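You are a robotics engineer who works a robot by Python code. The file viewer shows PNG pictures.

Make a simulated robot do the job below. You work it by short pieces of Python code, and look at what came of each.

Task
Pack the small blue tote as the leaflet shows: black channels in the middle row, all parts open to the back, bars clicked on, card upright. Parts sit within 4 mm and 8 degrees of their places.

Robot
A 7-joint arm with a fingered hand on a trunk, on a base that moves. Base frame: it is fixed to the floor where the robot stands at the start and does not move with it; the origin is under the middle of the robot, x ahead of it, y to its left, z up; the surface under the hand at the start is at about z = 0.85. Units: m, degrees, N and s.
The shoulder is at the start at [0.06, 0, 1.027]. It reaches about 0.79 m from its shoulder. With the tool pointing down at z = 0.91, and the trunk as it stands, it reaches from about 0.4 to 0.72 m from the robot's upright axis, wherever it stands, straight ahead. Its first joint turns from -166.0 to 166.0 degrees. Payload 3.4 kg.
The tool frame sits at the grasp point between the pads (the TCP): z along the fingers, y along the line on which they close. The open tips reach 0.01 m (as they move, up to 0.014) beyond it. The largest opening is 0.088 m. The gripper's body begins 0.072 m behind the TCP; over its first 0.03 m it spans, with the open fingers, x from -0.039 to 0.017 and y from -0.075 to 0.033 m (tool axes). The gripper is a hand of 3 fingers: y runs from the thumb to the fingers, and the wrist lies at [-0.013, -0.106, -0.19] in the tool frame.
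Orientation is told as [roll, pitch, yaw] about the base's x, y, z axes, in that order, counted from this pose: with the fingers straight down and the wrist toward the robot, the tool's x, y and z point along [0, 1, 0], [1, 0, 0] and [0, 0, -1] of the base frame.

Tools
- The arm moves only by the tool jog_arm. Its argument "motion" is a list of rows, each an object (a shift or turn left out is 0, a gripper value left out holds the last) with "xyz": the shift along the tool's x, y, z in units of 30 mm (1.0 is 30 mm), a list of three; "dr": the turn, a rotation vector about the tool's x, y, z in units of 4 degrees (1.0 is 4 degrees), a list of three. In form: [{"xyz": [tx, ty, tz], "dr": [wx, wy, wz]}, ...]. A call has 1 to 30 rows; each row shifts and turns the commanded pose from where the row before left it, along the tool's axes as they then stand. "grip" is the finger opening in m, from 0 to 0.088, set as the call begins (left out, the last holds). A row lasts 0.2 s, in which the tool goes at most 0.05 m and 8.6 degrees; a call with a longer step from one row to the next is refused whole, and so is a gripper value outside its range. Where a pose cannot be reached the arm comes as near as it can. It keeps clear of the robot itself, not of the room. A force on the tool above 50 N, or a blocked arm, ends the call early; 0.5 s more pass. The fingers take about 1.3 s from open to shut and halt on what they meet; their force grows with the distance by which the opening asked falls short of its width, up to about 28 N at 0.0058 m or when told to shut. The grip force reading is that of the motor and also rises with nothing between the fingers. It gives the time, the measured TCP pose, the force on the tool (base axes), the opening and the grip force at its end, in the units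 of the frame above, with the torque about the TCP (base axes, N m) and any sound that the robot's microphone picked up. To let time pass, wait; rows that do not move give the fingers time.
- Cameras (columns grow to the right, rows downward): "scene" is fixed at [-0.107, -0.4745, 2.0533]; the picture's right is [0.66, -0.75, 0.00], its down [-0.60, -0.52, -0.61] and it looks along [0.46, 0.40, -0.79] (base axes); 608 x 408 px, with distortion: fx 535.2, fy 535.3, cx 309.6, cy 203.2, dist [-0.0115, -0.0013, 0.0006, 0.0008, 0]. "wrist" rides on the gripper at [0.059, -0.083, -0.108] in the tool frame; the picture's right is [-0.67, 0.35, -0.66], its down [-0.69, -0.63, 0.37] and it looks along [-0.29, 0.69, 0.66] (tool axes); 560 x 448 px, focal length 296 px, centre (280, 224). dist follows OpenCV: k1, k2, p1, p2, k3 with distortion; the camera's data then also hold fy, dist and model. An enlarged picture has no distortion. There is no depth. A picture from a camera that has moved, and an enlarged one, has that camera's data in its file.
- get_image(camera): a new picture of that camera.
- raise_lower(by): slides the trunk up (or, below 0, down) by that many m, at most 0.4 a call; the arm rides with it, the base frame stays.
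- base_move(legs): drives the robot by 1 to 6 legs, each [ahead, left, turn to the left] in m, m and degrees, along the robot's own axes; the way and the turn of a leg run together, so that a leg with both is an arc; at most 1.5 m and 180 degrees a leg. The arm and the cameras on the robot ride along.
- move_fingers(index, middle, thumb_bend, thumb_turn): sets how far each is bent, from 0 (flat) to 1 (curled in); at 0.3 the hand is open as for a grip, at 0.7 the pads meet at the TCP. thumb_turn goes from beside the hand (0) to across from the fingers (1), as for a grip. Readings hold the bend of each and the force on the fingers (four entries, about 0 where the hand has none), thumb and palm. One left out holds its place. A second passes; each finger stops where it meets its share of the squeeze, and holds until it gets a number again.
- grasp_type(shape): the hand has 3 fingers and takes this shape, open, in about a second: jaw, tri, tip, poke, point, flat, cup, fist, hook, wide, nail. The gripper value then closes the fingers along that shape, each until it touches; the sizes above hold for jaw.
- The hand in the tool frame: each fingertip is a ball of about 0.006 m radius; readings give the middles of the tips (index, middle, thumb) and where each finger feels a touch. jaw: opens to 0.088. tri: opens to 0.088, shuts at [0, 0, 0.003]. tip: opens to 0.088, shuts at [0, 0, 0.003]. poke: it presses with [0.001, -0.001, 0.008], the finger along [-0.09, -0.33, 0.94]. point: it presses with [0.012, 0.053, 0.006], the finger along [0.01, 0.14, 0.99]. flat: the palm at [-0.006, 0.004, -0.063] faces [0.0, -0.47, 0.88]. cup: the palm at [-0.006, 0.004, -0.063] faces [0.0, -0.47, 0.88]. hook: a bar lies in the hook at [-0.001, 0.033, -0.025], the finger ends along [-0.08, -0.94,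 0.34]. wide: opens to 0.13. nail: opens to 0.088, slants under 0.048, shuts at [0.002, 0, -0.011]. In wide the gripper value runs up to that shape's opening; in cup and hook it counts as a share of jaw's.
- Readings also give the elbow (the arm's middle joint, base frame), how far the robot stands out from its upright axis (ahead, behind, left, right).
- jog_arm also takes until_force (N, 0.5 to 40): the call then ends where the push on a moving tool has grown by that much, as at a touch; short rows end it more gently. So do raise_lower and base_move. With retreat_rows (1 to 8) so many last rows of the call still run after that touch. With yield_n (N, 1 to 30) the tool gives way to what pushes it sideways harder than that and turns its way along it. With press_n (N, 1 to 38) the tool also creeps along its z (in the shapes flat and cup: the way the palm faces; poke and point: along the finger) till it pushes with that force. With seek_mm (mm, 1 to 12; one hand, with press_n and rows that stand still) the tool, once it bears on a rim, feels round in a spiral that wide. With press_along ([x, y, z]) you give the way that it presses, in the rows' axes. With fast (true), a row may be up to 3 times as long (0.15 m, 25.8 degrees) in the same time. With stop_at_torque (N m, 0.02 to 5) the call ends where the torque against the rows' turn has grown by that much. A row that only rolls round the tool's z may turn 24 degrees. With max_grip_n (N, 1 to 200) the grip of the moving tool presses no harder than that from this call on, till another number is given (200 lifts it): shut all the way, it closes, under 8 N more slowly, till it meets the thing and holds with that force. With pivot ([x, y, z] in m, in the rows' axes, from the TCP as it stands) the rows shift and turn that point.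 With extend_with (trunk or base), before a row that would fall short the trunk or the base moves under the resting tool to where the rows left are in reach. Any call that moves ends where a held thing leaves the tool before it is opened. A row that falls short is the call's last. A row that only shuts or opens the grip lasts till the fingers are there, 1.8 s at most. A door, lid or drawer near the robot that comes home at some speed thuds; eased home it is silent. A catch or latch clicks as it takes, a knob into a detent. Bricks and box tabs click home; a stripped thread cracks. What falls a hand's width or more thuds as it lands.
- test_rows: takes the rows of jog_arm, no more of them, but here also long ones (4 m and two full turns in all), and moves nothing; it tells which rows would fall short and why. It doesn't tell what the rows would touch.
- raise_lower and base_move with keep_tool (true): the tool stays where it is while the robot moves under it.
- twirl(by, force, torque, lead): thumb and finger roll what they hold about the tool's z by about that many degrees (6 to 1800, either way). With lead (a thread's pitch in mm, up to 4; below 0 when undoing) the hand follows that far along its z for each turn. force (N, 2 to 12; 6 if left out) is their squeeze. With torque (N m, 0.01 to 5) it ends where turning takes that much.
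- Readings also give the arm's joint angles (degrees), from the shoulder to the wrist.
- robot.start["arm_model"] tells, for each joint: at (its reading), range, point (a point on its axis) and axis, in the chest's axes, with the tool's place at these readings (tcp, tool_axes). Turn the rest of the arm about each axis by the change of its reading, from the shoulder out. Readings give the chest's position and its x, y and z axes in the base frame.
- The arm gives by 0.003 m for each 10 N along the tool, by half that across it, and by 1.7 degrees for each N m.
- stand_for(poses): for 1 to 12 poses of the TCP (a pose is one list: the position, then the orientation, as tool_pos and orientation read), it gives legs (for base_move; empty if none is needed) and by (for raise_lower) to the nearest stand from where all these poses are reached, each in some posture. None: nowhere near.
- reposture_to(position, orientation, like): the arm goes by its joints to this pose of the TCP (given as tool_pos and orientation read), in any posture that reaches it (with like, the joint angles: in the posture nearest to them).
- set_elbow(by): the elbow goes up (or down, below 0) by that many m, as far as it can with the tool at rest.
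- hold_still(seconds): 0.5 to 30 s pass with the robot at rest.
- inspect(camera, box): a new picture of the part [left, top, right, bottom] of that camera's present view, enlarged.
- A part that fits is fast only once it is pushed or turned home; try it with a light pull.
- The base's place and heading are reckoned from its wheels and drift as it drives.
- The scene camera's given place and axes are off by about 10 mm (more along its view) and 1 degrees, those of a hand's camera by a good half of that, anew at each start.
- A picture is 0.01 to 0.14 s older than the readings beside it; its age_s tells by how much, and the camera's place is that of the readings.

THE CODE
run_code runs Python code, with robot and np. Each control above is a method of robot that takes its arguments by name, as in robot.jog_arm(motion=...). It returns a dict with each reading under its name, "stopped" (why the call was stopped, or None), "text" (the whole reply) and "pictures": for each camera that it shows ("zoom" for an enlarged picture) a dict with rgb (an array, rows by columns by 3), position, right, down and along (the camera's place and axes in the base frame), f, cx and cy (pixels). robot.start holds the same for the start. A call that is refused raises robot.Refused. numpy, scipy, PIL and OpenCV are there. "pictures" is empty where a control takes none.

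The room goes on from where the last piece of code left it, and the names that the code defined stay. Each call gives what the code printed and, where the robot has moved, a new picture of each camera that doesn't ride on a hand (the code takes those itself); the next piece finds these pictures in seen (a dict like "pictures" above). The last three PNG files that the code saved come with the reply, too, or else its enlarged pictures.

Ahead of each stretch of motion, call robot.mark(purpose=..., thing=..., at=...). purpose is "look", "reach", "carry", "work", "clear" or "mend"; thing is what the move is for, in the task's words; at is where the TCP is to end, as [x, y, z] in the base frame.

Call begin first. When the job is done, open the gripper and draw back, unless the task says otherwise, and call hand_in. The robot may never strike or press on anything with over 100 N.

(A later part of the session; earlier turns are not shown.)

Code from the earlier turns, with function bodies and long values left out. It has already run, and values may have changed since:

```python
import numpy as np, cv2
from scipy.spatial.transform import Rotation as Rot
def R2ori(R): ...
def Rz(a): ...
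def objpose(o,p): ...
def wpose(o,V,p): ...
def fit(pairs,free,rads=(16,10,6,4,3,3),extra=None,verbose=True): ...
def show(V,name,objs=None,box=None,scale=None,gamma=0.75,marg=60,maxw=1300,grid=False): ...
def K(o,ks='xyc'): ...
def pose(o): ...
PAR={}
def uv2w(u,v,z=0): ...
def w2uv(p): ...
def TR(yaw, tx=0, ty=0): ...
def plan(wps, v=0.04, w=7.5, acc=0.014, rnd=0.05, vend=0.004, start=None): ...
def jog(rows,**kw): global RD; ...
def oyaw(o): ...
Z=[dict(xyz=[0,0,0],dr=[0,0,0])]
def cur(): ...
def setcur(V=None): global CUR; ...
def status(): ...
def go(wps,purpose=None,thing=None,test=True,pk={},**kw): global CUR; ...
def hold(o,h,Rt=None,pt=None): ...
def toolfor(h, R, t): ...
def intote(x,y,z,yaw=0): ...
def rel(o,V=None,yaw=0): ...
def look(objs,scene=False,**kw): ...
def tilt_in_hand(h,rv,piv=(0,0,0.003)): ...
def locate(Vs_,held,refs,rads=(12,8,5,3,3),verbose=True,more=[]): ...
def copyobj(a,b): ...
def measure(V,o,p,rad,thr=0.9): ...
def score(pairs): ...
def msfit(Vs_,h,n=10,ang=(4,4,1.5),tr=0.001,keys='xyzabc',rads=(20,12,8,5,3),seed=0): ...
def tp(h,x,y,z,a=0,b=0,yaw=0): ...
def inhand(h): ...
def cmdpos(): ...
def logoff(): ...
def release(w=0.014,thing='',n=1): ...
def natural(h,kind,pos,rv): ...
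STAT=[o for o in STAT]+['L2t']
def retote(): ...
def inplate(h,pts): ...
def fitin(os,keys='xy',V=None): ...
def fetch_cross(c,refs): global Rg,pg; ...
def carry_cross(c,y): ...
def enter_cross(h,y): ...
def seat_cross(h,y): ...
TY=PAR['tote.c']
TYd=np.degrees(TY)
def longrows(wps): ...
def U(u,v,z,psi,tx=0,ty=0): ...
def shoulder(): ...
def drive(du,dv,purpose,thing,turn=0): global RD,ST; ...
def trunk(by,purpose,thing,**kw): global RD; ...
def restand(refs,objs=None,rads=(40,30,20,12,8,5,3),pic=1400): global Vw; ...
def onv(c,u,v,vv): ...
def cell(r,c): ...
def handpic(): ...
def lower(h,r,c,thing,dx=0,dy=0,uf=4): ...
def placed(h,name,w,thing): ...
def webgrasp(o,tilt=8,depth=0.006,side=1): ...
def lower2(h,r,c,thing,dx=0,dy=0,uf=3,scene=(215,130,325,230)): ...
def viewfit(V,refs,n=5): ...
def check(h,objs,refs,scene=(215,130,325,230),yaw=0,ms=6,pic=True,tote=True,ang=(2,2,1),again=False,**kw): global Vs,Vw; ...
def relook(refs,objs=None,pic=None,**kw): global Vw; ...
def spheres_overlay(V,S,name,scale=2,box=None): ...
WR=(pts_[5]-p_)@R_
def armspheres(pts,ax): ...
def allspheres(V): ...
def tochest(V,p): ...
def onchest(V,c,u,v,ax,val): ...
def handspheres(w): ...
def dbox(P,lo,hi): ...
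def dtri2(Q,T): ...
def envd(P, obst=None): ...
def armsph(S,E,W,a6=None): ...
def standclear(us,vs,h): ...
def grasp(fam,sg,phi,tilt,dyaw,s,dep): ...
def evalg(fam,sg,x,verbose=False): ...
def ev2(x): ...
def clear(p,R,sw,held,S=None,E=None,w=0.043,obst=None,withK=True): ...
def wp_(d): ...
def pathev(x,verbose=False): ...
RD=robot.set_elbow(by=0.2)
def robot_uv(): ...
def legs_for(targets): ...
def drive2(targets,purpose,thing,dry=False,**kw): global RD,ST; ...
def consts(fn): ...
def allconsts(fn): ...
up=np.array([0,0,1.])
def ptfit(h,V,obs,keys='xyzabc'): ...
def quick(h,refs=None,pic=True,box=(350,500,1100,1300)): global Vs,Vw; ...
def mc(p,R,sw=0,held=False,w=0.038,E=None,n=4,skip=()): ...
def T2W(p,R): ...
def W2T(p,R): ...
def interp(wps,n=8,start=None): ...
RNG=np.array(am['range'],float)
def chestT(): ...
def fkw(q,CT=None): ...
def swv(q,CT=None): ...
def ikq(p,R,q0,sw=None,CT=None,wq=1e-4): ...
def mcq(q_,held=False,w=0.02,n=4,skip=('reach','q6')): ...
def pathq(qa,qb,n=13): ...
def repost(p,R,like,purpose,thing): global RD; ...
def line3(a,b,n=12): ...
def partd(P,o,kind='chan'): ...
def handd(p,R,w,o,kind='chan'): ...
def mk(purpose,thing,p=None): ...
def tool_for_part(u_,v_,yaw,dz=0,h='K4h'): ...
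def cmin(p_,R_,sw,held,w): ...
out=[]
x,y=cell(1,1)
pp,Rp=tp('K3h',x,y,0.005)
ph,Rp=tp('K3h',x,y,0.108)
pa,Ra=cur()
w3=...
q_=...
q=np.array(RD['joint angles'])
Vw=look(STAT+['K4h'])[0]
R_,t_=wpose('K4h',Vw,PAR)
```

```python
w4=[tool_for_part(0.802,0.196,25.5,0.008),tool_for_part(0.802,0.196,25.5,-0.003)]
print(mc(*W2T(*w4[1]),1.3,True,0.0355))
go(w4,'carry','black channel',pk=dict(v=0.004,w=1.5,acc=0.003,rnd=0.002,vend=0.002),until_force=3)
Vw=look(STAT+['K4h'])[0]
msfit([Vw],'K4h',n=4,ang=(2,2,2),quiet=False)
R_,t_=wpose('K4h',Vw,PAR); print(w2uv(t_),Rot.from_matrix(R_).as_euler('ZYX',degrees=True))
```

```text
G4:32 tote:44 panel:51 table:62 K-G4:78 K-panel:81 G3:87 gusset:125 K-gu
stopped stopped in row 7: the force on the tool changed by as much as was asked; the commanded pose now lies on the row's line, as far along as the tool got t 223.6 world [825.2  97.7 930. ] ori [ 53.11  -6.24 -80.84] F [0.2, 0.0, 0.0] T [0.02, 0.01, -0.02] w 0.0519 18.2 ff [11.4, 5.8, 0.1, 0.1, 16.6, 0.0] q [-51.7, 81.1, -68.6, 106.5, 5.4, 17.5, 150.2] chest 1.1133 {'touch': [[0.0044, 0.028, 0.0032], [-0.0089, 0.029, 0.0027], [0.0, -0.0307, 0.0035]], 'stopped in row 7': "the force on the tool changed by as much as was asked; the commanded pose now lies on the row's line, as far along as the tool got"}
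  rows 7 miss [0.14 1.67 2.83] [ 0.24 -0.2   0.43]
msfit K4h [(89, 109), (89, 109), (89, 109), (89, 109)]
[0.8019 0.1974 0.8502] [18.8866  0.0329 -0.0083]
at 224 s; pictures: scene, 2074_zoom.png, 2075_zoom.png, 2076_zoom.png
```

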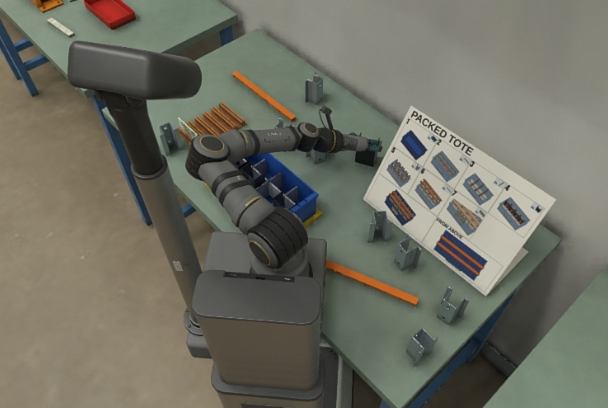

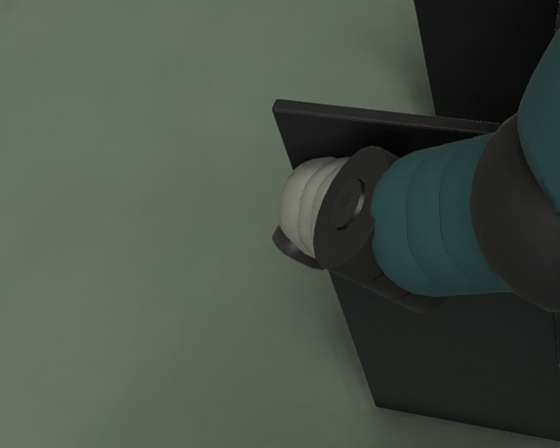

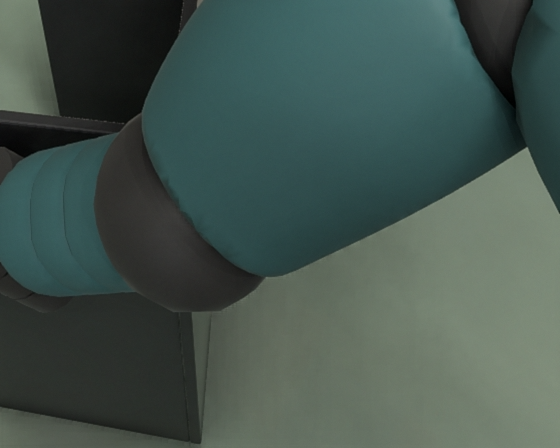

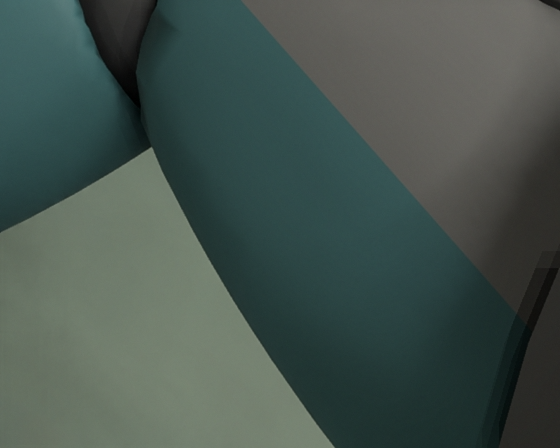

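```python
setcur(Vw)
yaw_=Rot.from_matrix(R_).as_euler('ZYX')[0]
PAR['K4.x'],PAR['K4.y'],PAR['K4.c']=t_[0],t_[1],yaw_; STAT.append('K4')
print(pose('K4'))
release(0.074,'black channel')
pa,Ra=cur()
pg,Rg=webgrasp('K4',tilt=8)
w5=[(pa+0.045*up,Ra),(pg+0.05*up,Rg)]
q_=np.array(RD['joint angles']); s0=swv(q_)
pts_=interp(w5,4)+interp([(pg,Rg)],2,start=w5[-1])
for i,(p_,R_) in enumerate(pts_):
    q_,e_=ikq(p_,R_,q_,s0-(s0-0.8)*i/9)
    print(mcq(q_,w=0.0435 if i<4 else 0.02,n=3,skip=('reach','q6','table','K-table')),handd(p_,R_,0.0435 if i<6 else 0.017,'K4')[0],q_.round(0),round(e_,3))
print(robot.test_rows(motion=longrows(w5+[(pg,Rg)]))['text'])
```

```text
[820.13  97.27   0.     0.     0.    18.89]
stopped None t 224.9 world [825.4  97.6 929.9] ori [ 53.09  -6.23 -80.84] F [0.4, 0.6, 0.3] T [0.0, -0.04, -0.05] w 0.0747 0.0 ff [0.0, 0.0, 0.1, 0.0, 0.0, 0.1] q [-51.6, 81.2, -68.5, 106.5, 5.4, 17.5, 150.1] chest 1.1134 {'mean force': [0.07, 0.13, 0.22]}
[0.807 0.198 0.941] E[0.33 0.28 1.15] G4:41 panel:49 tote:53 G3:96 gusset:123 wall:157 G5:19 5.0 [-52.  80. -70. 107.   7.  18. 147.] 0.0
[0.807 0.198 0.953] E[0.33 0.28 1.16] panel:47 G4:50 tote:61 G3:103 gusset:123 wall:157 G5:1 7.7 [-52.  77. -70. 108.   1.  18. 151.] 0.0
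[0.807 0.198 0.964] E[0.33 0.28 1.18] panel:44 G4:59 tote:70 G3:111 gusset:123 wall:157 G5:1 15.2 [-52.  74. -70. 108.  -5.  19. 154.] 0.0
[0.807 0.198 0.975] E[0.33 0.27 1.19] panel:42 G4:69 tote:79 G3:119 gusset:123 wall:157 G5:2 25.0 [-52.  70. -69. 109. -11.  19. 157.] 0.0
[0.802 0.197 0.977] E[0.33 0.26 1.21] panel:48 G4:82 tote:83 gusset:131 wall:160 G3:163 G5:1 20.0 [-53.  65. -71. 120.  40.  -4.  79.] 0.0
[0.796 0.195 0.979] E[0.35 0.25 1.23] panel:48 G4:85 tote:104 gusset:132 wall:159 G3:169 G5: 20.0 [-49.  60. -75. 124. -24. -21. 114.] 0.0
[0.791 0.193 0.982] E[0.37 0.24 1.25] panel:58 G4:93 gusset:133 tote:141 wall:159 G5:172 G3: 28.8 [-43.  56. -78. 122. -49. -36. 106.] 0.0
[0.785 0.192 0.984] E[0.4  0.22 1.27] panel:58 G4:101 gusset:126 tote:155 wall:158 G5:197 G3 35.8 [-36.  53. -78. 115. -72. -46.  99.] 0.0
[0.785 0.192 0.959] E[0.41 0.22 1.27] panel:50 G4:94 gusset:120 tote:135 wall:158 G5:175 G3: 14.7 [-33.  52. -72. 115. -68. -44.  94.] 0.0
[0.785 0.192 0.934] E[0.42 0.21 1.26] panel:43 G4:91 gusset:114 tote:117 G5:155 wall:158 G3: 8.9 [-29.  52. -66. 115. -63. -41.  88.] 0.0
every row is in reach
fingertips at the last pose, as now bent (base frame): [[0.84, 0.108, 0.938], [0.844, 0.094, 0.938], [0.76, 0.076, 0.926]]
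at 225 s; pictures: scene
```

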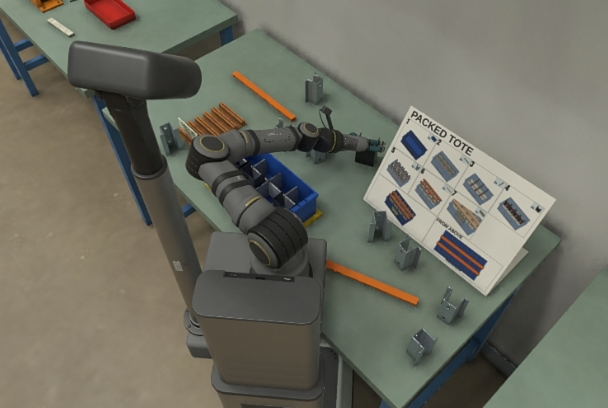

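```python
go([w5[0]],'clear','black channel',pk=dict(v=0.025,acc=0.01,vend=0.01))
go([(pg+0.05*up,Rg),(pg+0.022*up,Rg)],'reach','black channel',pk=dict(v=0.02,w=7,acc=0.01,rnd=0.015,vend=0.003),grip=0.022)
q=np.array(RD['joint angles']); print(mcq(q),swv(q))
Vw=look(STAT)[0]
fit([(Vw,'K4')],K('K4'),rads=(14,10,6,4,3,3),verbose=False); print(pose('K4'),score([(Vw,'K4')]))
show(Vw,'a1.png',box=(0,0,1680,1344),maxw=1000,gamma=0.6)
```

```text
stopped None t 226.4 world [825.2  97.  974.7] ori [ 53.03  -6.26 -80.94] F [-0.1, 0.9, -0.2] T [-0.01, 0.0, -0.02] w 0.0739 0.1 ff [0.0, 0.0, 0.0, 0.0, 0.0, 0.0] q [-53.2, 74.4, -72.5, 108.8, 3.5, 19.0, 145.2] chest 1.1134 {}
  rows 4 miss [-0.05 -0.69 -0.27] [-0.03  0.07 -0.11]
stopped None t 230.7 world [801.5  92.8 956.5] ori [ 0.21 -8.06 18.72] F [0.5, 0.1, 0.5] T [0.01, 0.01, 0.0] w 0.0217 0.0 ff [0.0, 0.1, 0.0, 0.1, 0.0, 0.0] q [-33.8, 56.5, -74.9, 115.0, -65.6, -47.4, 95.6] chest 1.1134 {}
  rows 19 miss [-1.55 -0.74  0.63] [ 0.22  0.01 -0.14]
[0.786 0.191 0.957] E[0.41 0.23 1.25] panel:48 table:92 G4:95 gusset:118 tote:135 wall:157 G5:173 G3:186 G6:24 0.9374986855901709
[818.27  96.02   0.     0.     0.    18.73] (np.float64(108.11256715154325), 120)
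at 231 s; pictures: scene, a1.png
```

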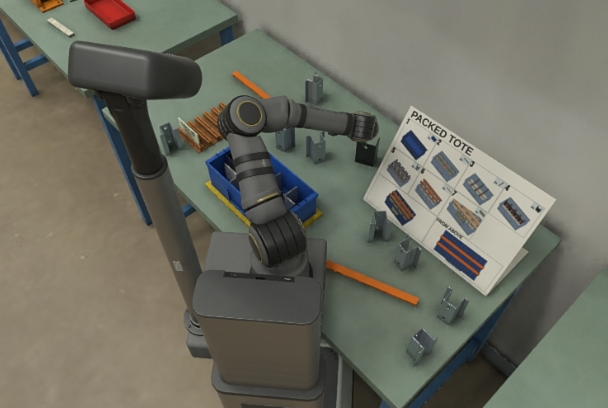

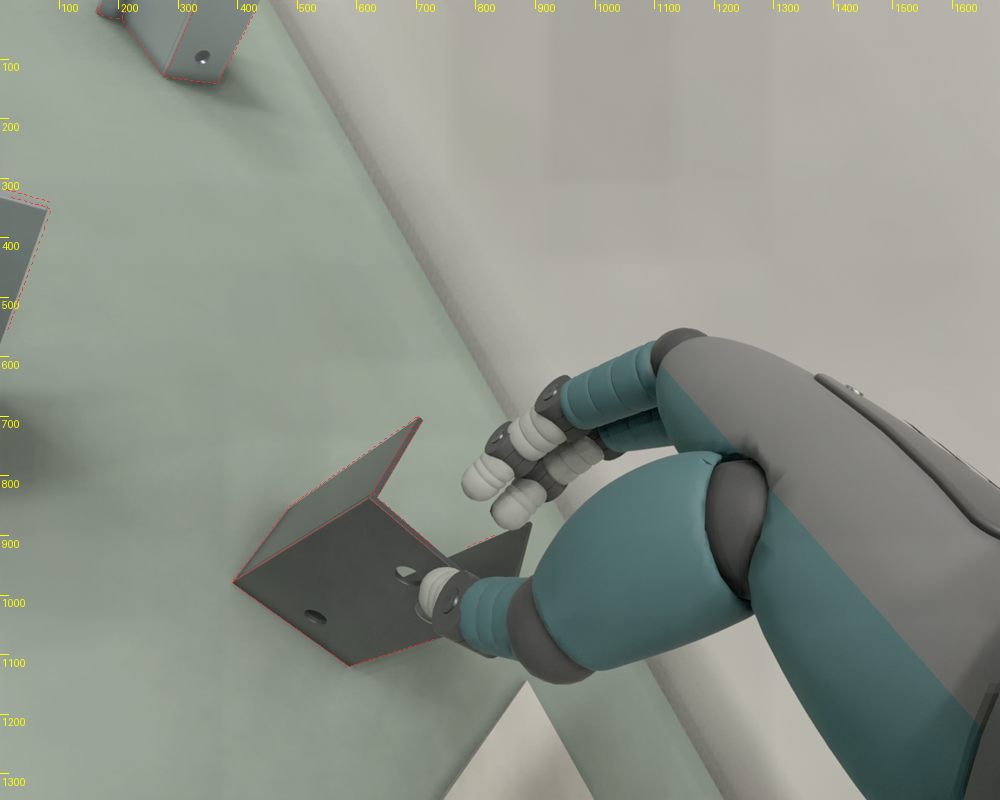

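```python
pg,Rg=webgrasp('K4',tilt=8)
go([(pg,Rg)],'reach','black channel',pk=dict(v=0.008,w=2,acc=0.004,vend=0.003))
jog(Z,grip=0.0,max_grip_n=14)
hold('K4','K4g'); STAT.remove('K4'); print(inhand('K4g'), RD["joints allow a turn about the tool's z of"])
```

```text
stopped None t 232.1 world [800.3  91.4 934.4] ori [-0.01 -7.49 18.83] F [-0.3, -0.7, 0.3] T [0.02, 0.0, 0.0] w 0.0217 0.1 ff [0.0, 0.1, 0.0, 0.0, 0.0, 0.0] q [-32.8, 59.4, -72.6, 115.5, -61.2, -47.8, 92.9] chest 1.1136 {}
  rows 5 miss [-0.85 -0.94  0.52] [-0.17  0.47  0.1 ]
stopped None t 233.8 world [800.8  91.  934.1] ori [-0.02 -7.49 18.83] F [0.3, 0.4, 0.4] T [0.01, 0.0, 0.01] w 0.0 14.5 ff [7.9, 5.5, 0.0, 0.0, 13.2, 0.0] q [-32.6, 59.5, -72.5, 115.4, -61.2, -47.9, 92.8] chest 1.1136 {'mean force': [0.33, -0.06, 0.16], 'touch': [[0.0052, 0.0024, 0.0031], [-0.0102, 0.001, 0.0032], [0.0004, -0.0011, 0.003]]}
(array([-2.01,  6.33, 85.24]), array([7.49, 0.01, 0.1 ])) [30.0, -330.0]
at 234 s; pictures: scene
```

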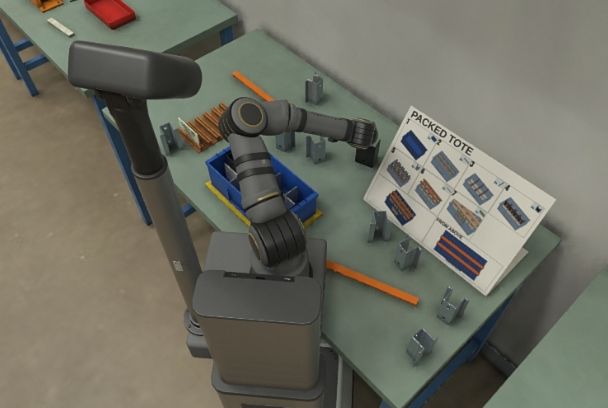

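```python
HATS={g:(*w2uv(objpose(g,PAR)[1])[:2],oyaw(g)-TYd) for g in ['G1','G2','G3','G4','G5','G6','G7','G8']}
tc=w2uv(objpose('tote',PAR)[1]); print(tc,WR)
def wristT(u_,v_,z_,psi,tx=0):
    R_=TR(psi,tx); return np.array([u_,v_,z_])+R_@WR
def okd(S,Ws): 
    d=[np.linalg.norm(W-S) for W in Ws]; return min(min(d)-0.240,0.562-max(d))
for us in (0.17,0.19,0.21,0.23):
  for vs in (0.0,0.05,0.10,0.15,0.2):
    S=np.array([us,vs,1.1166]); s='S %.2f %.2f K4:%d '%(us,vs,1000*okd(S,[wristT(0.459,0.256,z_,0,-12) for z_ in (0.935,1.04)]))
    for g,(u_,v_,a) in HATS.items():
        s+=g+':'+''.join(c_ if okd(S,[wristT(u_,v_,z_,a+sg*90) for z_ in (0.93,1.05)])>0 else '.' for c_,sg in (('+',1),('-',-1)))+' '
    for r_ in (0,2):
        s+='|'
        for c_ in range(4):
            x,y=cell(r_,c_); s+=''.join(k_ if okd(S,[wristT(tc[0]+x,tc[1]+y,z_,sg*90) for z_ in (0.935,1.04)])>0 else '.' for k_,sg in (('+',1),('-',-1)))+' '
    print(s)
```

```text
[0.4773 0.2902 0.8502] [-0.0127 -0.106  -0.1898]
S 0.17 0.00 K4:44 G1:.. G2:.. G3:.. G4:.- G5:+. G6:+- G7:.- G8:+- |+- +- +- +. |+- +- +. +. 
S 0.17 0.05 K4:2 G1:.. G2:.. G3:.. G4:.- G5:+. G6:+- G7:.- G8:+- |+- +- +- +- |+- +- +- +. 
S 0.17 0.10 K4:-34 G1:.. G2:.. G3:.. G4:.- G5:+. G6:+- G7:.- G8:+. |+- +- +- +- |+- +- +- +- 
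S 0.17 0.15 K4:-65 G1:+. G2:.. G3:+. G4:.- G5:+. G6:.- G7:.- G8:+. |+- +- +- +- |+- +- +- +- 
S 0.17 0.20 K4:-86 G1:+- G2:.. G3:+- G4:.- G5:+. G6:.- G7:.- G8:+. |+- +- +- +- |+- +- +- +- 
S 0.19 0.00 K4:34 G1:.. G2:.. G3:.. G4:.- G5:+- G6:+- G7:.- G8:+- |+- +- +- +- |+- +- +- +. 
S 0.19 0.05 K4:-8 G1:.. G2:.. G3:.. G4:.- G5:+- G6:+- G7:.- G8:+- |+- +- +- +- |+- +- +- +. 
S 0.19 0.10 K4:-48 G1:.. G2:.. G3:+. G4:.- G5:+. G6:+- G7:.- G8:+- |+- +- +- +- |+- +- +- +- 
S 0.19 0.15 K4:-82 G1:+. G2:.. G3:+. G4:.- G5:+. G6:.- G7:.- G8:+. |+- +- +- +- |+- +- +- +- 
S 0.19 0.20 K4:-105 G1:+- G2:.. G3:+- G4:.- G5:+. G6:.- G7:.- G8:+. |+- +- +- +- |+- +- +- +- 
S 0.21 0.00 K4:25 G1:.. G2:.. G3:.. G4:.- G5:+- G6:+- G7:.- G8:+- |+- +- +- +- |+- +- +- +. 
S 0.21 0.05 K4:-18 G1:.. G2:.. G3:+. G4:.- G5:+- G6:+- G7:.- G8:+- |.- +- +- +- |+- +- +- +- 
S 0.21 0.10 K4:-60 G1:+. G2:.. G3:+. G4:.- G5:+- G6:+- G7:.- G8:+- |.- .- +- +- |+- +- +- +- 
S 0.21 0.15 K4:-97 G1:+. G2:.. G3:+- G4:.- G5:+. G6:+- G7:.- G8:+. |+- .- +- +- |+- +- +- +- 
S 0.21 0.20 K4:-124 G1:+- G2:.. G3:+- G4:.- G5:+. G6:.- G7:.- G8:+. |+. .- .- +- |+- +- +- +- 
S 0.23 0.00 K4:18 G1:.. G2:.. G3:.. G4:.- G5:+- G6:+- G7:+- G8:+- |.- +- +- +- |+- +- +- +. 
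S 0.23 0.05 K4:-27 G1:.. G2:.. G3:+. G4:.- G5:+- G6:+- G7:.- G8:+- |.- .- +- +- |+- +- +- +- 
S 0.23 0.10 K4:-71 G1:+. G2:.. G3:+. G4:.- G5:+- G6:+- G7:.- G8:+- |.- .- +- +- |+- +- +- +- 
S 0.23 0.15 K4:-111 G1:+- G2:.. G3:+- G4:.- G5:+- G6:+- G7:.- G8:+. |.. .- .- +- |+- +- +- +- 
S 0.23 0.20 K4:-142 G1:+- G2:.. G3:+- G4:.- G5:+. G6:.- G7:.- G8:+. |+. .- .- .- |+- +- +- +-
at 234 s; pictures: none, as the robot has not moved
```

```python
def CTat(us,vs,hdeg,z=1.1166):
    Rc=Rz(TY+np.radians(hdeg)); return uv2w(us,vs,z)-Rc@np.array([0.0606,0,0]),Rc
def jac(q,CT):
    p,R,pts,ax=fkw(q,CT); return np.vstack([np.cross(ax,p-pts).T,ax.T*0.25]),p,R
def track(q,wps,CT,n=25):
    q=np.array(q,float); p0_,R0_=fkw(q,CT)[:2]; worst=0; mm=1e9
    for p_,R_ in interp(wps,n,start=(p0_,R0_)):
        for it in range(4):
            J,p,R=jac(q,CT); e=np.r_[p_-p,0.25*Rot.from_matrix(R_@R.T).as_rotvec()]
            m=np.minimum(q-RNG[:,0],RNG[:,1]-q); Wd=np.ones(7)
            for k in range(2):
                dq=Wd*(J.T@np.linalg.solve((J*Wd)@J.T+1e-5*np.eye(6),e))
                tow=np.sign(dq)==np.sign(q-RNG.mean(1)); Wd=np.where(tow,np.clip(m/25,1e-4,1)**2,1)
            q=np.clip(q+np.clip(np.degrees(dq),-15,15),RNG[:,0],RNG[:,1])
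        J,p,R=jac(q,CT); worst=max(worst,np.linalg.norm(np.r_[p_-p,0.25*Rot.from_matrix(R_@R.T).as_rotvec()])); mm=min(mm,np.minimum(q-RNG[:,0],RNG[:,1]-q).min())
    return q,worst,mm
# validation on the earlier carry
CT=chestT(); q1_=[89.3,41.7,59.6,122.5,32.7,12.1,-96.0]; p1_,R1_=fkw(q1_,CT)[:2]; p2_,R2_=fkw([83.0,-18.4,124.6,115.0,-38.6,56.8,108.5],CT)[:2]
print(track(q1_,[(p1_+0.118*up,R1_),(p2_,R2_)],CT))
CB=CTat(0.205,0.015,42)
def pk_(g,sg,z=0.93): u_,v_,a=HATS[g]; return U(u_,v_,z,a+sg*90)
def pl_(r_,c_,sg,z=0.935): x,y=cell(r_,c_); return U(tc[0]+x,tc[1]+y,z,sg*90)
for nm,(p_,R_) in [('K4',U(0.459,0.256,0.935,0,-12))]+[(g+s_,pk_(g,sg)) for g in ['G4','G5','G6','G7','G8'] for s_,sg in (('+',1),('-',-1))]+[('%d%d%s'%(r_,c_,s_),pl_(r_,c_,sg)) for r_,c_ in ((0,0),(0,3),(2,0)) for s_,sg in (('+',1),('-',-1))]:
    s=nm
    for sw in (-0.5,0,0.5):
        best=None
        for q7 in (-120,0,120):
            W_=p_+R_@WR; az=np.degrees(np.arctan2(*(w2uv(W_)-[0.205,0.015,0])[1::-1]))
            q_,e_=ikq(p_,R_,np.array([42-az,40,0,100,0,50,q7]),sw,CB)
            if best is None or e_<best[1]-1e-4: best=(q_,e_)
        s+=' | %s %s'%(best[0].round(0).astype(int),'' if best[1]<0.003 else 'X%.2f'%best[1])
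    print(s)
```

```text
(array([100.0083, -13.578 , 144.2173, 115.0025, -45.878 ,  60.6731, 113.4878]), np.float64(8.881087789276224e-05), np.float64(0.4098984548702447))
K4 | [  44   31   68  142 -103   67  141]  | [-22  12   0 142 -91  43 145]  | [-89  31 -68 142 -69  18 137] 
G4+ | [  23   95  147   14 -118  109 -126] X0.53 | [  23   95  147   14 -118  109 -126] X0.53 | [  16   82  -26   14   51  102 -136] X0.53
G4- | [ 26  55  36  75 -76  59  98]  | [  4  49   0  75 -46  45  89]  | [-19  55 -36  75  -6  38  67] 
G5+ | [ 91  34  59 124 -94  49 114]  | [ 37  19   0 124 -74  26 110]  | [-16  34 -59 124   6  10  44] 
G5- | [  71   58   34   66   -7   92 -141]  | [  52   53    0   66   17   93 -155]  | [  32   58  -34   66   41  100 -167] 
G6+ | [ 101   49   39   87    8   63 -110]  | [  73   42    0   87   37   70 -128]  | [  45   49  -39   87   63   84 -140] 
G6- | [ 81  43  45 101 -68  77 138]  | [ 46  34   0 101 -43  60 126]  | [ 10  43 -45 101 -10  51 104] 
G7+ | [  97   74   30   33   -3  103 -134]  | [  88   72    0   33   23  104 -141]  | [  79   74  -30   33   49  109 -147] 
G7- | [110  41  47 105 -85  55 112]  | [ 72  31   0 105 -59  35 103]  | [ 33  41 -47 105  -7  23  66] 
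G8+ | [157  36  55 119  13  22 -78]  | [ 109   23    0  119   63   37 -115]  | [  60   36  -55  119   86   59 -123] 
G8- | [110  50  39  84 -45  93 166]  | [ 84  43   0  84 -22  84 151]  | [ 57  50 -39  84   4  81 134] 
00+ | [106  29  82 144  19  22 -93]  | [  26    5    0  144   65   40 -129]  | [ -53   29  -82  144   84   64 -138] 
00- | [ 34  32  50 119 -41  81 172] X0.02 | [-11  22   0 120 -23  71 157]  | [-61  35 -56 120   4  67 133] 
03+ | [ 40  36  54 117 -11  13 -37]  | [  -7   24    0  117   68   25 -100]  | [ -54   36  -54  117   91   47 -107] 
03- | [ -7  61  33  60 -37 103 171]  | [-25  56   0  60 -14  98 159]  | [-42  61 -33  60  10  97 146] 
20+ | [ 83  34  58 122  15  32 -92]  | [  31   20    0  122   56   45 -122]  | [ -21   34  -58  122   79   67 -133] 
20- | [ 36  42  45 102 -51  87 163]  | [  0  33   0 102 -28  74 147]  | [-36  42 -46 102  -1  69 126]
at 234 s; pictures: none, as the robot has not moved
```

```python
pa,Ra=cur(); CT=chestT()
q_,wr,mm=track(RD['joint angles'],[(pa+0.115*up,Ra)],CT); print(q_.round(0),wr)
CB=CTat(0.205,0.015,42.3)
def hi(P,z=1.045): p_,R_=P; return np.array([p_[0],p_[1],z]),R_
seq=[('K4',[hi(U(0.459,0.256,0.935,0,-12)),U(0.459,0.256,0.935,0,-12)])]
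def addh(g,sg,r_,c_):
    seq.append((g,[None,hi(pk_(g,sg),0.985),pk_(g,sg)]))
    seq.append(('%d%d'%(r_,c_),[hi(pk_(g,sg)),hi(pl_(r_,c_,sg)),pl_(r_,c_,sg)]))
addh('G4',-1,0,2);addh('G7',-1,2,0);addh('G6',-1,0,0);addh('G5',1,0,1);addh('G8',1,0,3)
def runseq(q_,seq,CB):
    for nm,w in seq:
        p_,R_=fkw(q_,CB)[:2]
        w=[hi((p_,R_),0.985) if a is None else a for a in w]
        q_,wr,mm=track(q_,w,CB); print(nm,q_.round(0),'err %.4f margin %.0f sw %.2f'%(wr,mm,swv(q_,CB)))
    return q_
runseq(q_,seq,CB)
```

```text
[-40.  50. -89. 111. -85. -51. 111.] 5.5560383105986093e-14
K4 [-98. 118. -91. 146. -67. -67. 172.] err 0.0556 margin 0 sw 2.06
G4 [-82.  83. -91.  93. -96. -46. 172.] err 0.4172 margin 0 sw 1.48
02 [-164.   90.  -99.  132.  -89.  -55.  172.] err 0.8563 margin 0 sw 1.62
G7 [  10.  109. -110.  118.  -76.  -79.  172.] err 0.1672 margin 0 sw 2.02
20 [   3.   92. -102.  147.  -91.  -66.  172.] err 0.4655 margin 0 sw 1.63
G6 [   3.   98. -105.  125.  -92.  -73.  172.] err 0.1963 margin 0 sw 1.80
00 [  -7.   95. -101.  147.  -97.  -70.  172.] err 0.3988 margin 0 sw 1.68
G5 [-32. 100. -94. 124. -77. -63. 169.] err 0.0133 margin 0 sw 1.76
01 [-67.  74. -89. 138. -68. -95.  60.] err 0.0000 margin 3 sw 1.29
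G8 [ 43.  77. -85. 119. -65. -95.  64.] err 0.0288 margin 0 sw 1.33
03 [-72.  97. -95. 117. -48. -97.  93.] err 0.0190 margin 0 sw 1.72
at 234 s; pictures: none, as the robot has not moved
```

```python
qL,_,_=track(RD['joint angles'],[(pa+0.115*up,Ra)],CT)
def cont(q_,p_,R_,sws,CTx):
    for sw in sws:
        q_,e_=ikq(p_,R_,q_,sw,CTx); print('   %.2f'%sw,q_.round(0),round(e_,4),fkw(q_,CTx)[2][3][2].round(3))
    return q_
p_,R_=fkw(qL,CB)[:2]; print(w2uv(p_),swv(qL,CB))
cont(qL,p_,R_,np.arange(1.0,-0.5,-0.15),CB)
ph_,Rh_=hi(U(0.459,0.256,0.935,0,-12),1.05)
for sw in (0.6,0.3,0):
    qt,e_=ikq(ph_,Rh_,np.array([-40,20,-30,135,-80,45,130.]),sw,CB); print('target',sw,qt.round(0),e_)
    for t_ in np.linspace(0,1,7):
        p2,R2=fkw(qL+(qt-qL)*t_,CB)[:2]; print('     ',w2uv(p2).round(3),R2ori(Rz(TY).T@R2).round(0))
```

```text
[0.6684 0.1824 1.0518] 0.93075412349701
   1.00 [-41.  54. -91. 111. -83. -54. 111.] 0.0 1.271
   0.85 [-40.  46. -86. 111. -88. -48. 111.] 0.0 1.296
   0.70 [-39.  39. -81. 111. -94. -41. 111.] 0.0 1.317
   0.55 [ -36.   31.  -75.  111. -100.  -35.  112.] 0.0 1.335
   0.40 [ -31.   24.  -66.  111. -108.  -29.  115.] 0.0 1.349
   0.25 [ -20.   18.  -52.  111. -119.  -23.  121.] 0.0 1.359
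   0.10 [   3.   13.  -26.  111. -136.  -17.  133.] 0.0 1.364
   -0.05 [  39.   12.   14.  111. -162.  -14.  154.] 0.0 1.365
   -0.20 [  47.   12.   22.  111. -164.  -14.  155.] 0.0249 1.364
   -0.35 [  53.   13.   27.  112. -164.  -13.  154.] 0.0522 1.364
target 0.6 [ 57. -34.  69. 138. -19.  28.  74.] 1.2992726356056e-06
      [0.668 0.182 1.052] [ 0. -7. 26.]
      [0.668 0.192 0.992] [17. -8. 14.]
      [0.651 0.231 0.999] [30. -7.  4.]
      [0.62  0.27  1.053] [36. -6. -1.]
      [0.569 0.294 1.106] [34. -8. -1.]
      [0.507 0.295 1.108] [ 22. -11.   0.]
      [0.459 0.256 1.05 ] [  0. -12.  -0.]
target 0.3 [ 40. -19.  57. 138. -48.  36.  97.] 1.332113571270571e-06
      [0.668 0.182 1.052] [ 0. -7. 26.]
      [0.66  0.188 0.977] [13. -5. 14.]
      [0.631 0.224 0.955] [22. -1.  7.]
      [0.595 0.266 0.978] [26.  1.  3.]
      [0.55 0.29 1.02] [24. -1.  1.]
      [0.502 0.288 1.049] [16. -5.  1.]
      [0.459 0.256 1.05 ] [  0. -12.   0.]
target 0 [-22. -10.   0. 138. -65.  48. 109.] 2.567194352594188e-07
      [0.668 0.182 1.052] [ 0. -7. 26.]
      [0.663 0.195 1.006] [ 6. -8. 17.]
      [0.637 0.219 0.977] [10. -6. 10.]
      [0.597 0.246 0.969] [10. -4.  5.]
      [0.55  0.266 0.982] [ 9. -4.  2.]
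      [0.502 0.271 1.011] [ 5. -6.  1.]
      [0.459 0.256 1.05 ] [  0. -12.  -0.]
at 234 s; pictures: none, as the robot has not moved
```

```python
shv=uv2w(*shoulder())-uv2w(0.205,0.015,shoulder()[2])
def sh_(P): return P[0]+shv,P[1]
def tr_(w):
    t=robot.test_rows(motion=longrows(w))['text']; return t.split('\n')[0][:200]
lift=(pa+0.118*up,Ra)
K4h_=sh_(hi(U(0.459,0.256,0.935,0,-11),1.045)); K4f_=sh_(U(0.459,0.256,0.935,0,-11))
nxt=[sh_(hi(U(0.459,0.256,0.935,0,-11),0.99)),sh_(hi(pk_('G4',-1),0.99)),sh_(pk_('G4',-1)),sh_(hi(pk_('G4',-1))),sh_(hi(pl_(0,2,-1))),sh_(pl_(0,2,-1))]
print('direct',tr_([lift,K4h_,K4f_]))
print('direct+',tr_([lift,K4h_,K4f_]+nxt))
for tx in (-15,-22,-28):
  for fr,psi in ((0.3,5),(0.5,10),(0.5,-5),(0.8,0)):
    pm=lift[0]+(K4h_[0]-lift[0])*fr
    m_=(pm,TR(TYd+psi,tx))
    print(tx,fr,psi,tr_([lift,m_,K4h_,K4f_])[:60],'||',tr_([lift,m_,K4h_,K4f_]+nxt)[:100])
```

```text
direct every row is in reach
direct+ every row is in reach
-15 0.3 5 every row is in reach || every row is in reach
-15 0.5 10 every row is in reach || every row is in reach
-15 0.5 -5 every row is in reach || every row is in reach
-15 0.8 0 every row is in reach || every row is in reach
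-22 0.3 5 every row is in reach || every row is in reach
-22 0.5 10 every row is in reach || every row is in reach
-22 0.5 -5 every row is in reach || every row is in reach
-22 0.8 0 every row is in reach || every row is in reach
-28 0.3 5 every row is in reach || every row is in reach
-28 0.5 10 every row is in reach || every row is in reach
-28 0.5 -5 every row is in reach || every row is in reach
-28 0.8 0 every row is in reach || every row is in reach
at 234 s; pictures: scene
```

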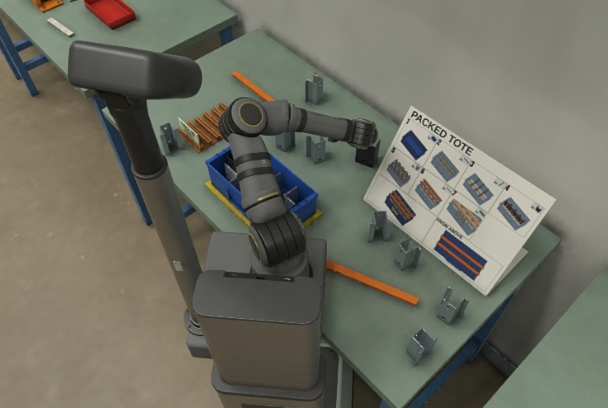

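```python
go([(pa+0.015*up,Ra),lift],'carry','black channel',pk=dict(v=0.03,acc=0.008,vend=0.004))
hB=robot_uv()[1]
AXB=np.array([0.205,0.015])-0.0606*np.array([np.cos(hB),np.sin(hB)])
drive2([(AXB,hB)],'carry','black channel')
Vw=look(STAT+['K4g'])[0]
msfit([Vw],'K4g',n=8,ang=(3,2,6),quiet=False); print(inhand('K4g'))
restand(['G3','G4','G2','BA'],objs=STAT+['K4g'],pic=1000)
```

```text
stopped None t 236.2 world [ 800.4   91.9 1054. ] ori [-0.1  -7.43 18.96] F [-0.3, 0.5, -1.9] T [0.01, 0.03, -0.03] w 0.0 13.8 ff [8.5, 5.5, 0.1, 0.1, 14.0, 0.1] q [-40.4, 48.9, -88.7, 110.5, -86.8, -51.1, 111.7] chest 1.1132 {'touch': [[0.0052, 0.0028, 0.0032], [-0.0108, 0.0005, 0.0032], [-0.0004, -0.0012, 0.0025]]}
  rows 9 miss [-0.76 -0.41  2.06] [-0.1   0.03  0.12]
[[-0.0898, 0.0718, 0.0]] [26, 33, 41, 48, 55, 62, 69, 76, 84, 91]
tool ends at [0.669  0.1827 1.0519]
stopped None t 237.9 world [ 685.3  101.3 1053.7] ori [-0.28 -7.94 18.88] F [-0.2, -1.0, -1.3] T [-0.01, 0.05, -0.03] w 0.0 14.1 ff [8.3, 6.0, 0.0, 0.0, 14.3, 0.1] q [-40.6, 48.9, -88.8, 110.8, -86.2, -50.7, 111.0] chest 1.1121 {'touch': [[0.0052, 0.002, 0.003], [-0.0083, 0.0014, 0.0034], [-0.0002, -0.0004, 0.0028]]}
shoulder [0.2041 0.0163 1.1121] 42.38735419903304
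msfit K4g [(120, 124), (120, 124), (120, 124), (57, 102), (120, 124), (120, 124), (120, 124), (120, 124)]
(array([ 0.3 ,  3.09, 86.26]), array([9.61, 1.63, 5.  ]))
stand [4.46, -3.03, np.float64(0.03), 5.62] view corr [0.01, -0.01, -0.36, -0.28, -0.25, 0.02] [('G3', 66, 93), ('G4', 113, 151), ('G2', 83, 102), ('BA', 66, 73)]
at 238 s; pictures: scene, a1.png
```

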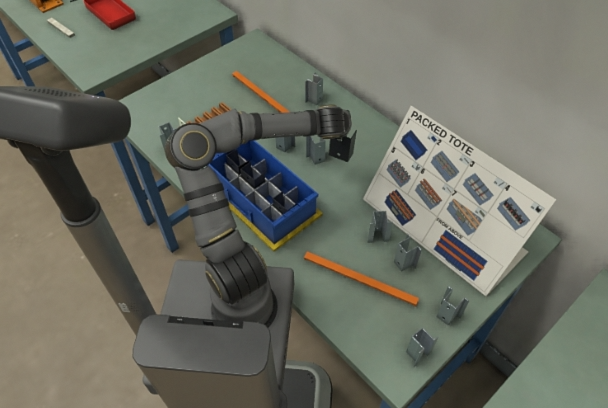

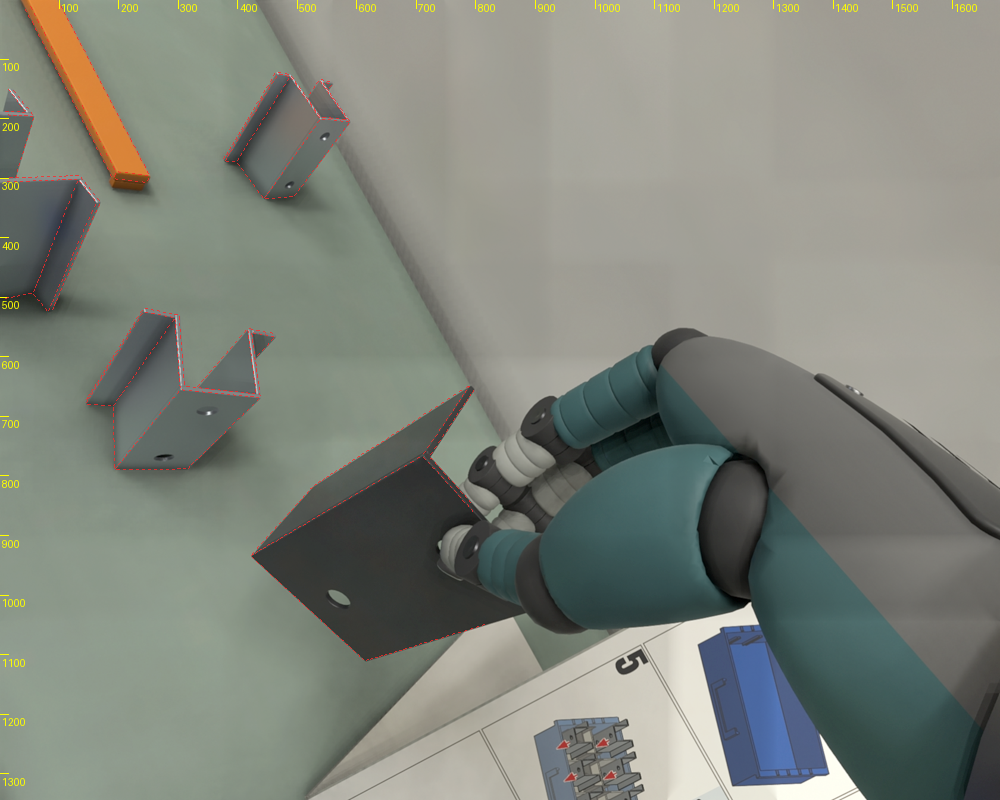

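```python
x,y=cell(1,1)
REF=['tote','L1t','L2t','C2t','C1t','K1t','K2t','G4']
w_=[tp('K4g',x,y,0.118),tp('K4g',x,y,0.103)]
print(tr_(w_+[tp('K4g',x,y,0.005)]))
go(w_,'carry','black channel',pk=dict(v=0.028,w=5,acc=0.008,rnd=0.012,vend=0.003))
q=np.array(RD['joint angles']); print(mcq(q),swv(q))
quick('K4g',box=(0,300,1400,1344))
```

```text
would fall short: row 3 (row 3: joint 7 at its end (1 is at the shoulder); short by 0.023 m and 2.0 degrees; another posture of the arm reaches the last pose; with extend_with the robot looks for a pl
stopped None t 241.7 world [ 488.5  195.9 1037.3] ori [-2.1  -9.29 -1.52] F [0.2, 0.0, -2.1] T [0.02, -0.01, -0.01] w 0.0 14.1 ff [8.2, 4.8, 0.0, 0.1, 13.0, 0.0] q [-96.6, 92.2, -111.7, 138.8, -101.2, -59.7, 171.8] chest 1.1115 {'touch': [[0.002, 0.0026, 0.0034], [-0.0091, 0.001, 0.0033], [-0.0013, -0.0015, 0.0022]]}
  rows 13 miss [ 0.61 -2.16 -0.41] [-0.05  0.23  0.37]
[0.461 0.256 1.037] E[0.03 0.21 1.11] tote:70 table:172 G4:201 G3:210 G5:275 panel:300 gusset:351 G6:361 G2:41 1.6843571358209355
corr [-0.4, 0.9, 0.3, -0.3, 0.0, -2.6] scores [('tote', 174, 229), ('L1t', 146, 161), ('L2t', 97, 104), ('K4g', 102, 125)] scene [42, 49]
in tote [ -1.64 -38.22 102.14] [-0.56  1.24 -1.87]
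(array([-1.78,  1.1 , 86.75]), array([10.68,  1.04,  7.03]))
at 242 s; pictures: scene, a1.png
```

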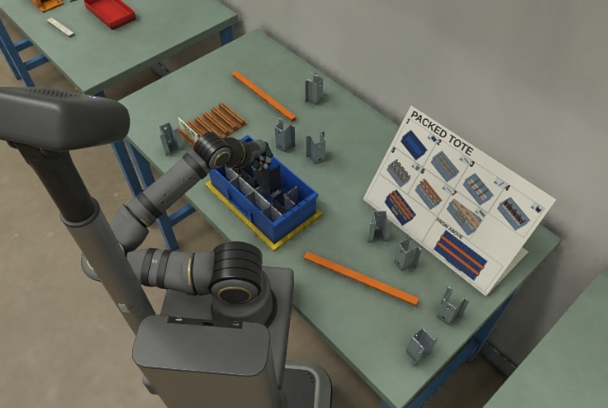

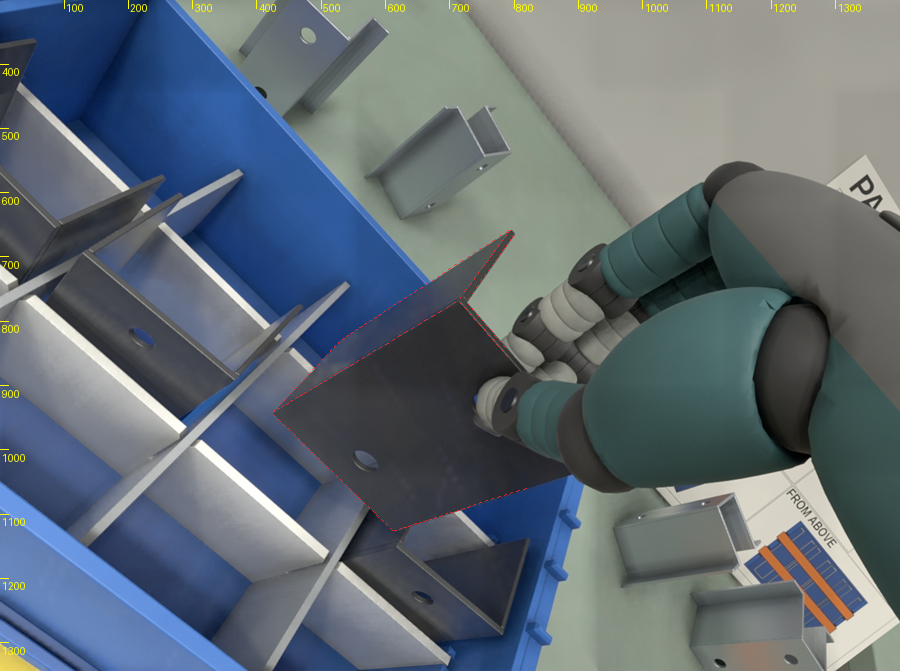

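```python
CT=chestT()
for yw in (0,2,4):
    print(yw,tr_([tp('K4g',x,y,0.10,yaw=yw),tp('K4g',x,y,0.003,yaw=yw)]))
    print(yw,'short rows',robot.test_rows(motion=plan([tp('K4g',x,y,0.10,yaw=yw),tp('K4g',x,y,0.003,yaw=yw)],v=0.005,w=2.5,acc=0.003,rnd=0.002,vend=0.002))['text'][:200])
p_,R_=tp('K4g',x,y,0.103)
cont(q,p_,R_,np.arange(1.7,0.1,-0.15),CT)
p_,R_=tp('K4g',x,y,0.005)
cont(q,p_,R_,np.arange(2.2,0.7,-0.15),CT)
```

```text
0 every row is in reach
Traceback (most recent call last):
  File "code143", line 4, in <module>
    print(yw,'short rows',robot.test_rows(motion=plan([tp('K4g',x,y,0.10,yaw=yw),tp('K4g',x,y,0.003,yaw=yw)],v=0.005,w=2.5,acc=0.003,rnd=0.002,vend=0.002))['text'][:200])
                          ~~~~~~~~~~~~~~~^^^^^^^^^^^^^^^^^^^^^^^^^^^^^^^^^^^^^^^^^^^^^^^^^^^^^^^^^^^^^^^^^^^^^^^^^^^^^^^^^^^^^^^^^^^^^^^^^^^^^^^^^^^^^^^^^^
Refused: a row must be an object with the names that the interface gives
at 242 s; pictures: scene
```

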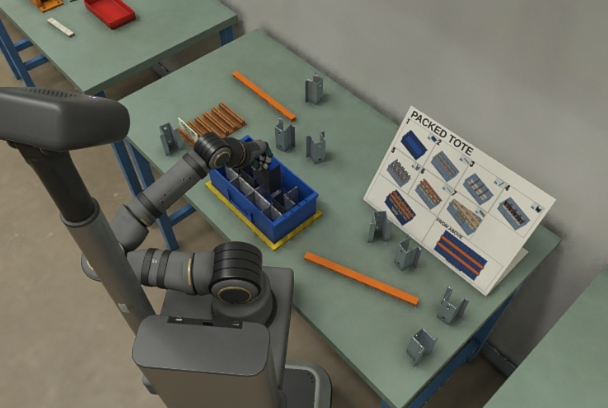

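```python
def rowsof(w,**pk):
    r=plan(w,**pk); return r[0] if isinstance(r,tuple) else r
for yw in (0,2,4):
    print(yw,'short rows',robot.test_rows(motion=rowsof([tp('K4g',x,y,0.10,yaw=yw),tp('K4g',x,y,0.003,yaw=yw)],v=0.005,w=2.5,acc=0.003,rnd=0.002,vend=0.002))['text'][:200])
p_,R_=tp('K4g',x,y,0.103)
cont(q,p_,R_,np.arange(1.7,0.1,-0.15),CT)
p_,R_=tp('K4g',x,y,0.005)
cont(q,p_,R_,np.arange(2.2,0.7,-0.15),CT)
```

```text
Traceback (most recent call last):
  File "code144", line 4, in <module>
    print(yw,'short rows',robot.test_rows(motion=rowsof([tp('K4g',x,y,0.10,yaw=yw),tp('K4g',x,y,0.003,yaw=yw)],v=0.005,w=2.5,acc=0.003,rnd=0.002,vend=0.002))['text'][:200])
                                                 ~~~~~~^^^^^^^^^^^^^^^^^^^^^^^^^^^^^^^^^^^^^^^^^^^^^^^^^^^^^^^^^^^^^^^^^^^^^^^^^^^^^^^^^^^^^^^^^^^^^^^^^^^^^
TypeError: rowsof() got multiple values for argument 'w'
at 242 s; pictures: none, as the robot has not moved
```

```python
def rowsof(wp,**pk):
    r=plan(wp,**pk); return r[0] if isinstance(r,tuple) else r
for yw in (0,2,4):
    print(yw,'short rows',robot.test_rows(motion=rowsof([tp('K4g',x,y,0.10,yaw=yw),tp('K4g',x,y,0.003,yaw=yw)],v=0.005,w=2.5,acc=0.003,rnd=0.002,vend=0.002))['text'][:200])
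p_,R_=tp('K4g',x,y,0.103)
cont(q,p_,R_,np.arange(1.7,0.1,-0.15),CT)
p_,R_=tp('K4g',x,y,0.005)
cont(q,p_,R_,np.arange(2.2,0.7,-0.15),CT)
```

```text
0 short rows every row is in reach
fingertips at the last pose, as now bent (base frame): [[0.491, 0.202, 0.937], [0.49, 0.19, 0.936], [0.481, 0.199, 0.936]]
2 short rows every row is in reach
fingertips at the last pose, as now bent (base frame): [[0.491, 0.202, 0.936], [0.49, 0.19, 0.935], [0.481, 0.198, 0.935]]
4 short rows every row is in reach
fingertips at the last pose, as now bent (base frame): [[0.49, 0.201, 0.937], [0.49, 0.189, 0.936], [0.48, 0.198, 0.936]]
   1.70 [ -98.   93. -112.  140.  -99.  -59.  170.] 0.0 1.109
   1.55 [-101.   85. -110.  140. -104.  -52.  172.] 0.0 1.144
   1.40 [-103.   79. -110.  140. -108.  -47.  172.] 0.0268 1.172
   1.25 [-104.   74. -110.  141. -110.  -42.  172.] 0.059 1.195
   1.10 [-106.   69. -110.  141. -113.  -38.  172.] 0.0918 1.216
   0.95 [-107.   65. -110.  142. -115.  -34.  172.] 0.1248 1.234
   0.80 [-108.   60. -110.  143. -117.  -31.  172.] 0.1577 1.251
   0.65 [-109.   57. -111.  143. -119.  -28.  172.] 0.1904 1.265
   0.50 [-111.   53. -111.  144. -121.  -25.  172.] 0.2229 1.278
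   0.35 [-112.   50. -112.  144. -123.  -22.  172.] 0.2551 1.29
   0.20 [-114.   47. -113.  145. -124.  -20.  172.] 0.2869 1.301
   2.20 [-100.  118.  -93.  145.  -71.  -68.  172.] 0.09 0.991
   2.05 [-101.  113.  -92.  145.  -73.  -63.  172.] 0.062 1.011
   1.90 [-102.  107.  -91.  144.  -76.  -57.  172.] 0.0332 1.036
   1.75 [-102.  100.  -90.  144.  -80.  -51.  172.] 0.0078 1.067
   1.60 [-102.   92.  -89.  144.  -83.  -44.  171.] 0.0 1.103
   1.45 [-102.   83.  -88.  144.  -87.  -36.  170.] 0.0 1.141
   1.30 [-102.   75.  -87.  144.  -91.  -29.  170.] 0.0 1.179
   1.15 [-101.   66.  -86.  144.  -96.  -21.  171.] 0.0 1.215
   1.00 [-100.   58.  -85.  144. -101.  -14.  172.] 0.0132 1.246
   0.85 [ -99.   51.  -83.  145. -104.   -8.  172.] 0.0389 1.272
   0.70 [ -98.   45.  -82.  145. -107.   -3.  172.] 0.0676 1.292
at 242 s; pictures: scene
```

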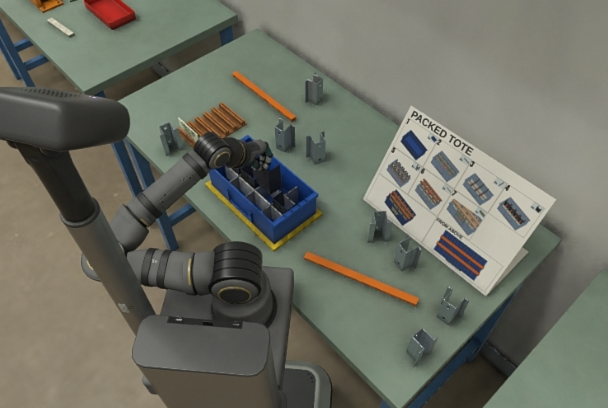

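```python
go([tp('K4g',x,y,0.099,yaw=1.5),tp('K4g',x,y,0.070,yaw=1.5)],'carry','black channel',pk=dict(v=0.007,w=2,acc=0.003,rnd=0.002,vend=0.002))
quick('K4g',box=(0,300,1400,1344)); print(y)
```

```text
stopped None t 243.9 world [ 487.6  197.4 1005.4] ori [ -1.69 -10.75   1.36] F [-0.1, -0.3, -1.7] T [0.01, 0.04, 0.03] w 0.0 13.6 ff [8.3, 5.7, 0.0, 0.0, 14.0, 0.0] q [-99.9, 93.3, -104.4, 142.9, -92.2, -54.0, 168.1] chest 1.1115 {'touch': [[0.0054, 0.0023, 0.0012], [-0.0086, 0.0015, 0.0028], [-0.0012, -0.0021, 0.0033]]}
  rows 9 miss [-0.4  -1.09  0.24] [ 0.01 -0.17 -0.27]
corr [0.9, 1.7, 0.1, 0.4, -1.1, 0.5] scores [('tote', 155, 216), ('L1t', 156, 183), ('L2t', 83, 93), ('K4g', 96, 127)] scene [35, 44]
in tote [  0.74 -31.19  70.38] [ 1.06 -0.33  5.18]
(array([ 1.03,  1.47, 86.77]), array([10.46,  2.4 ,  3.21]))
-0.03476060301081807
at 244 s; pictures: scene, a1.png
```

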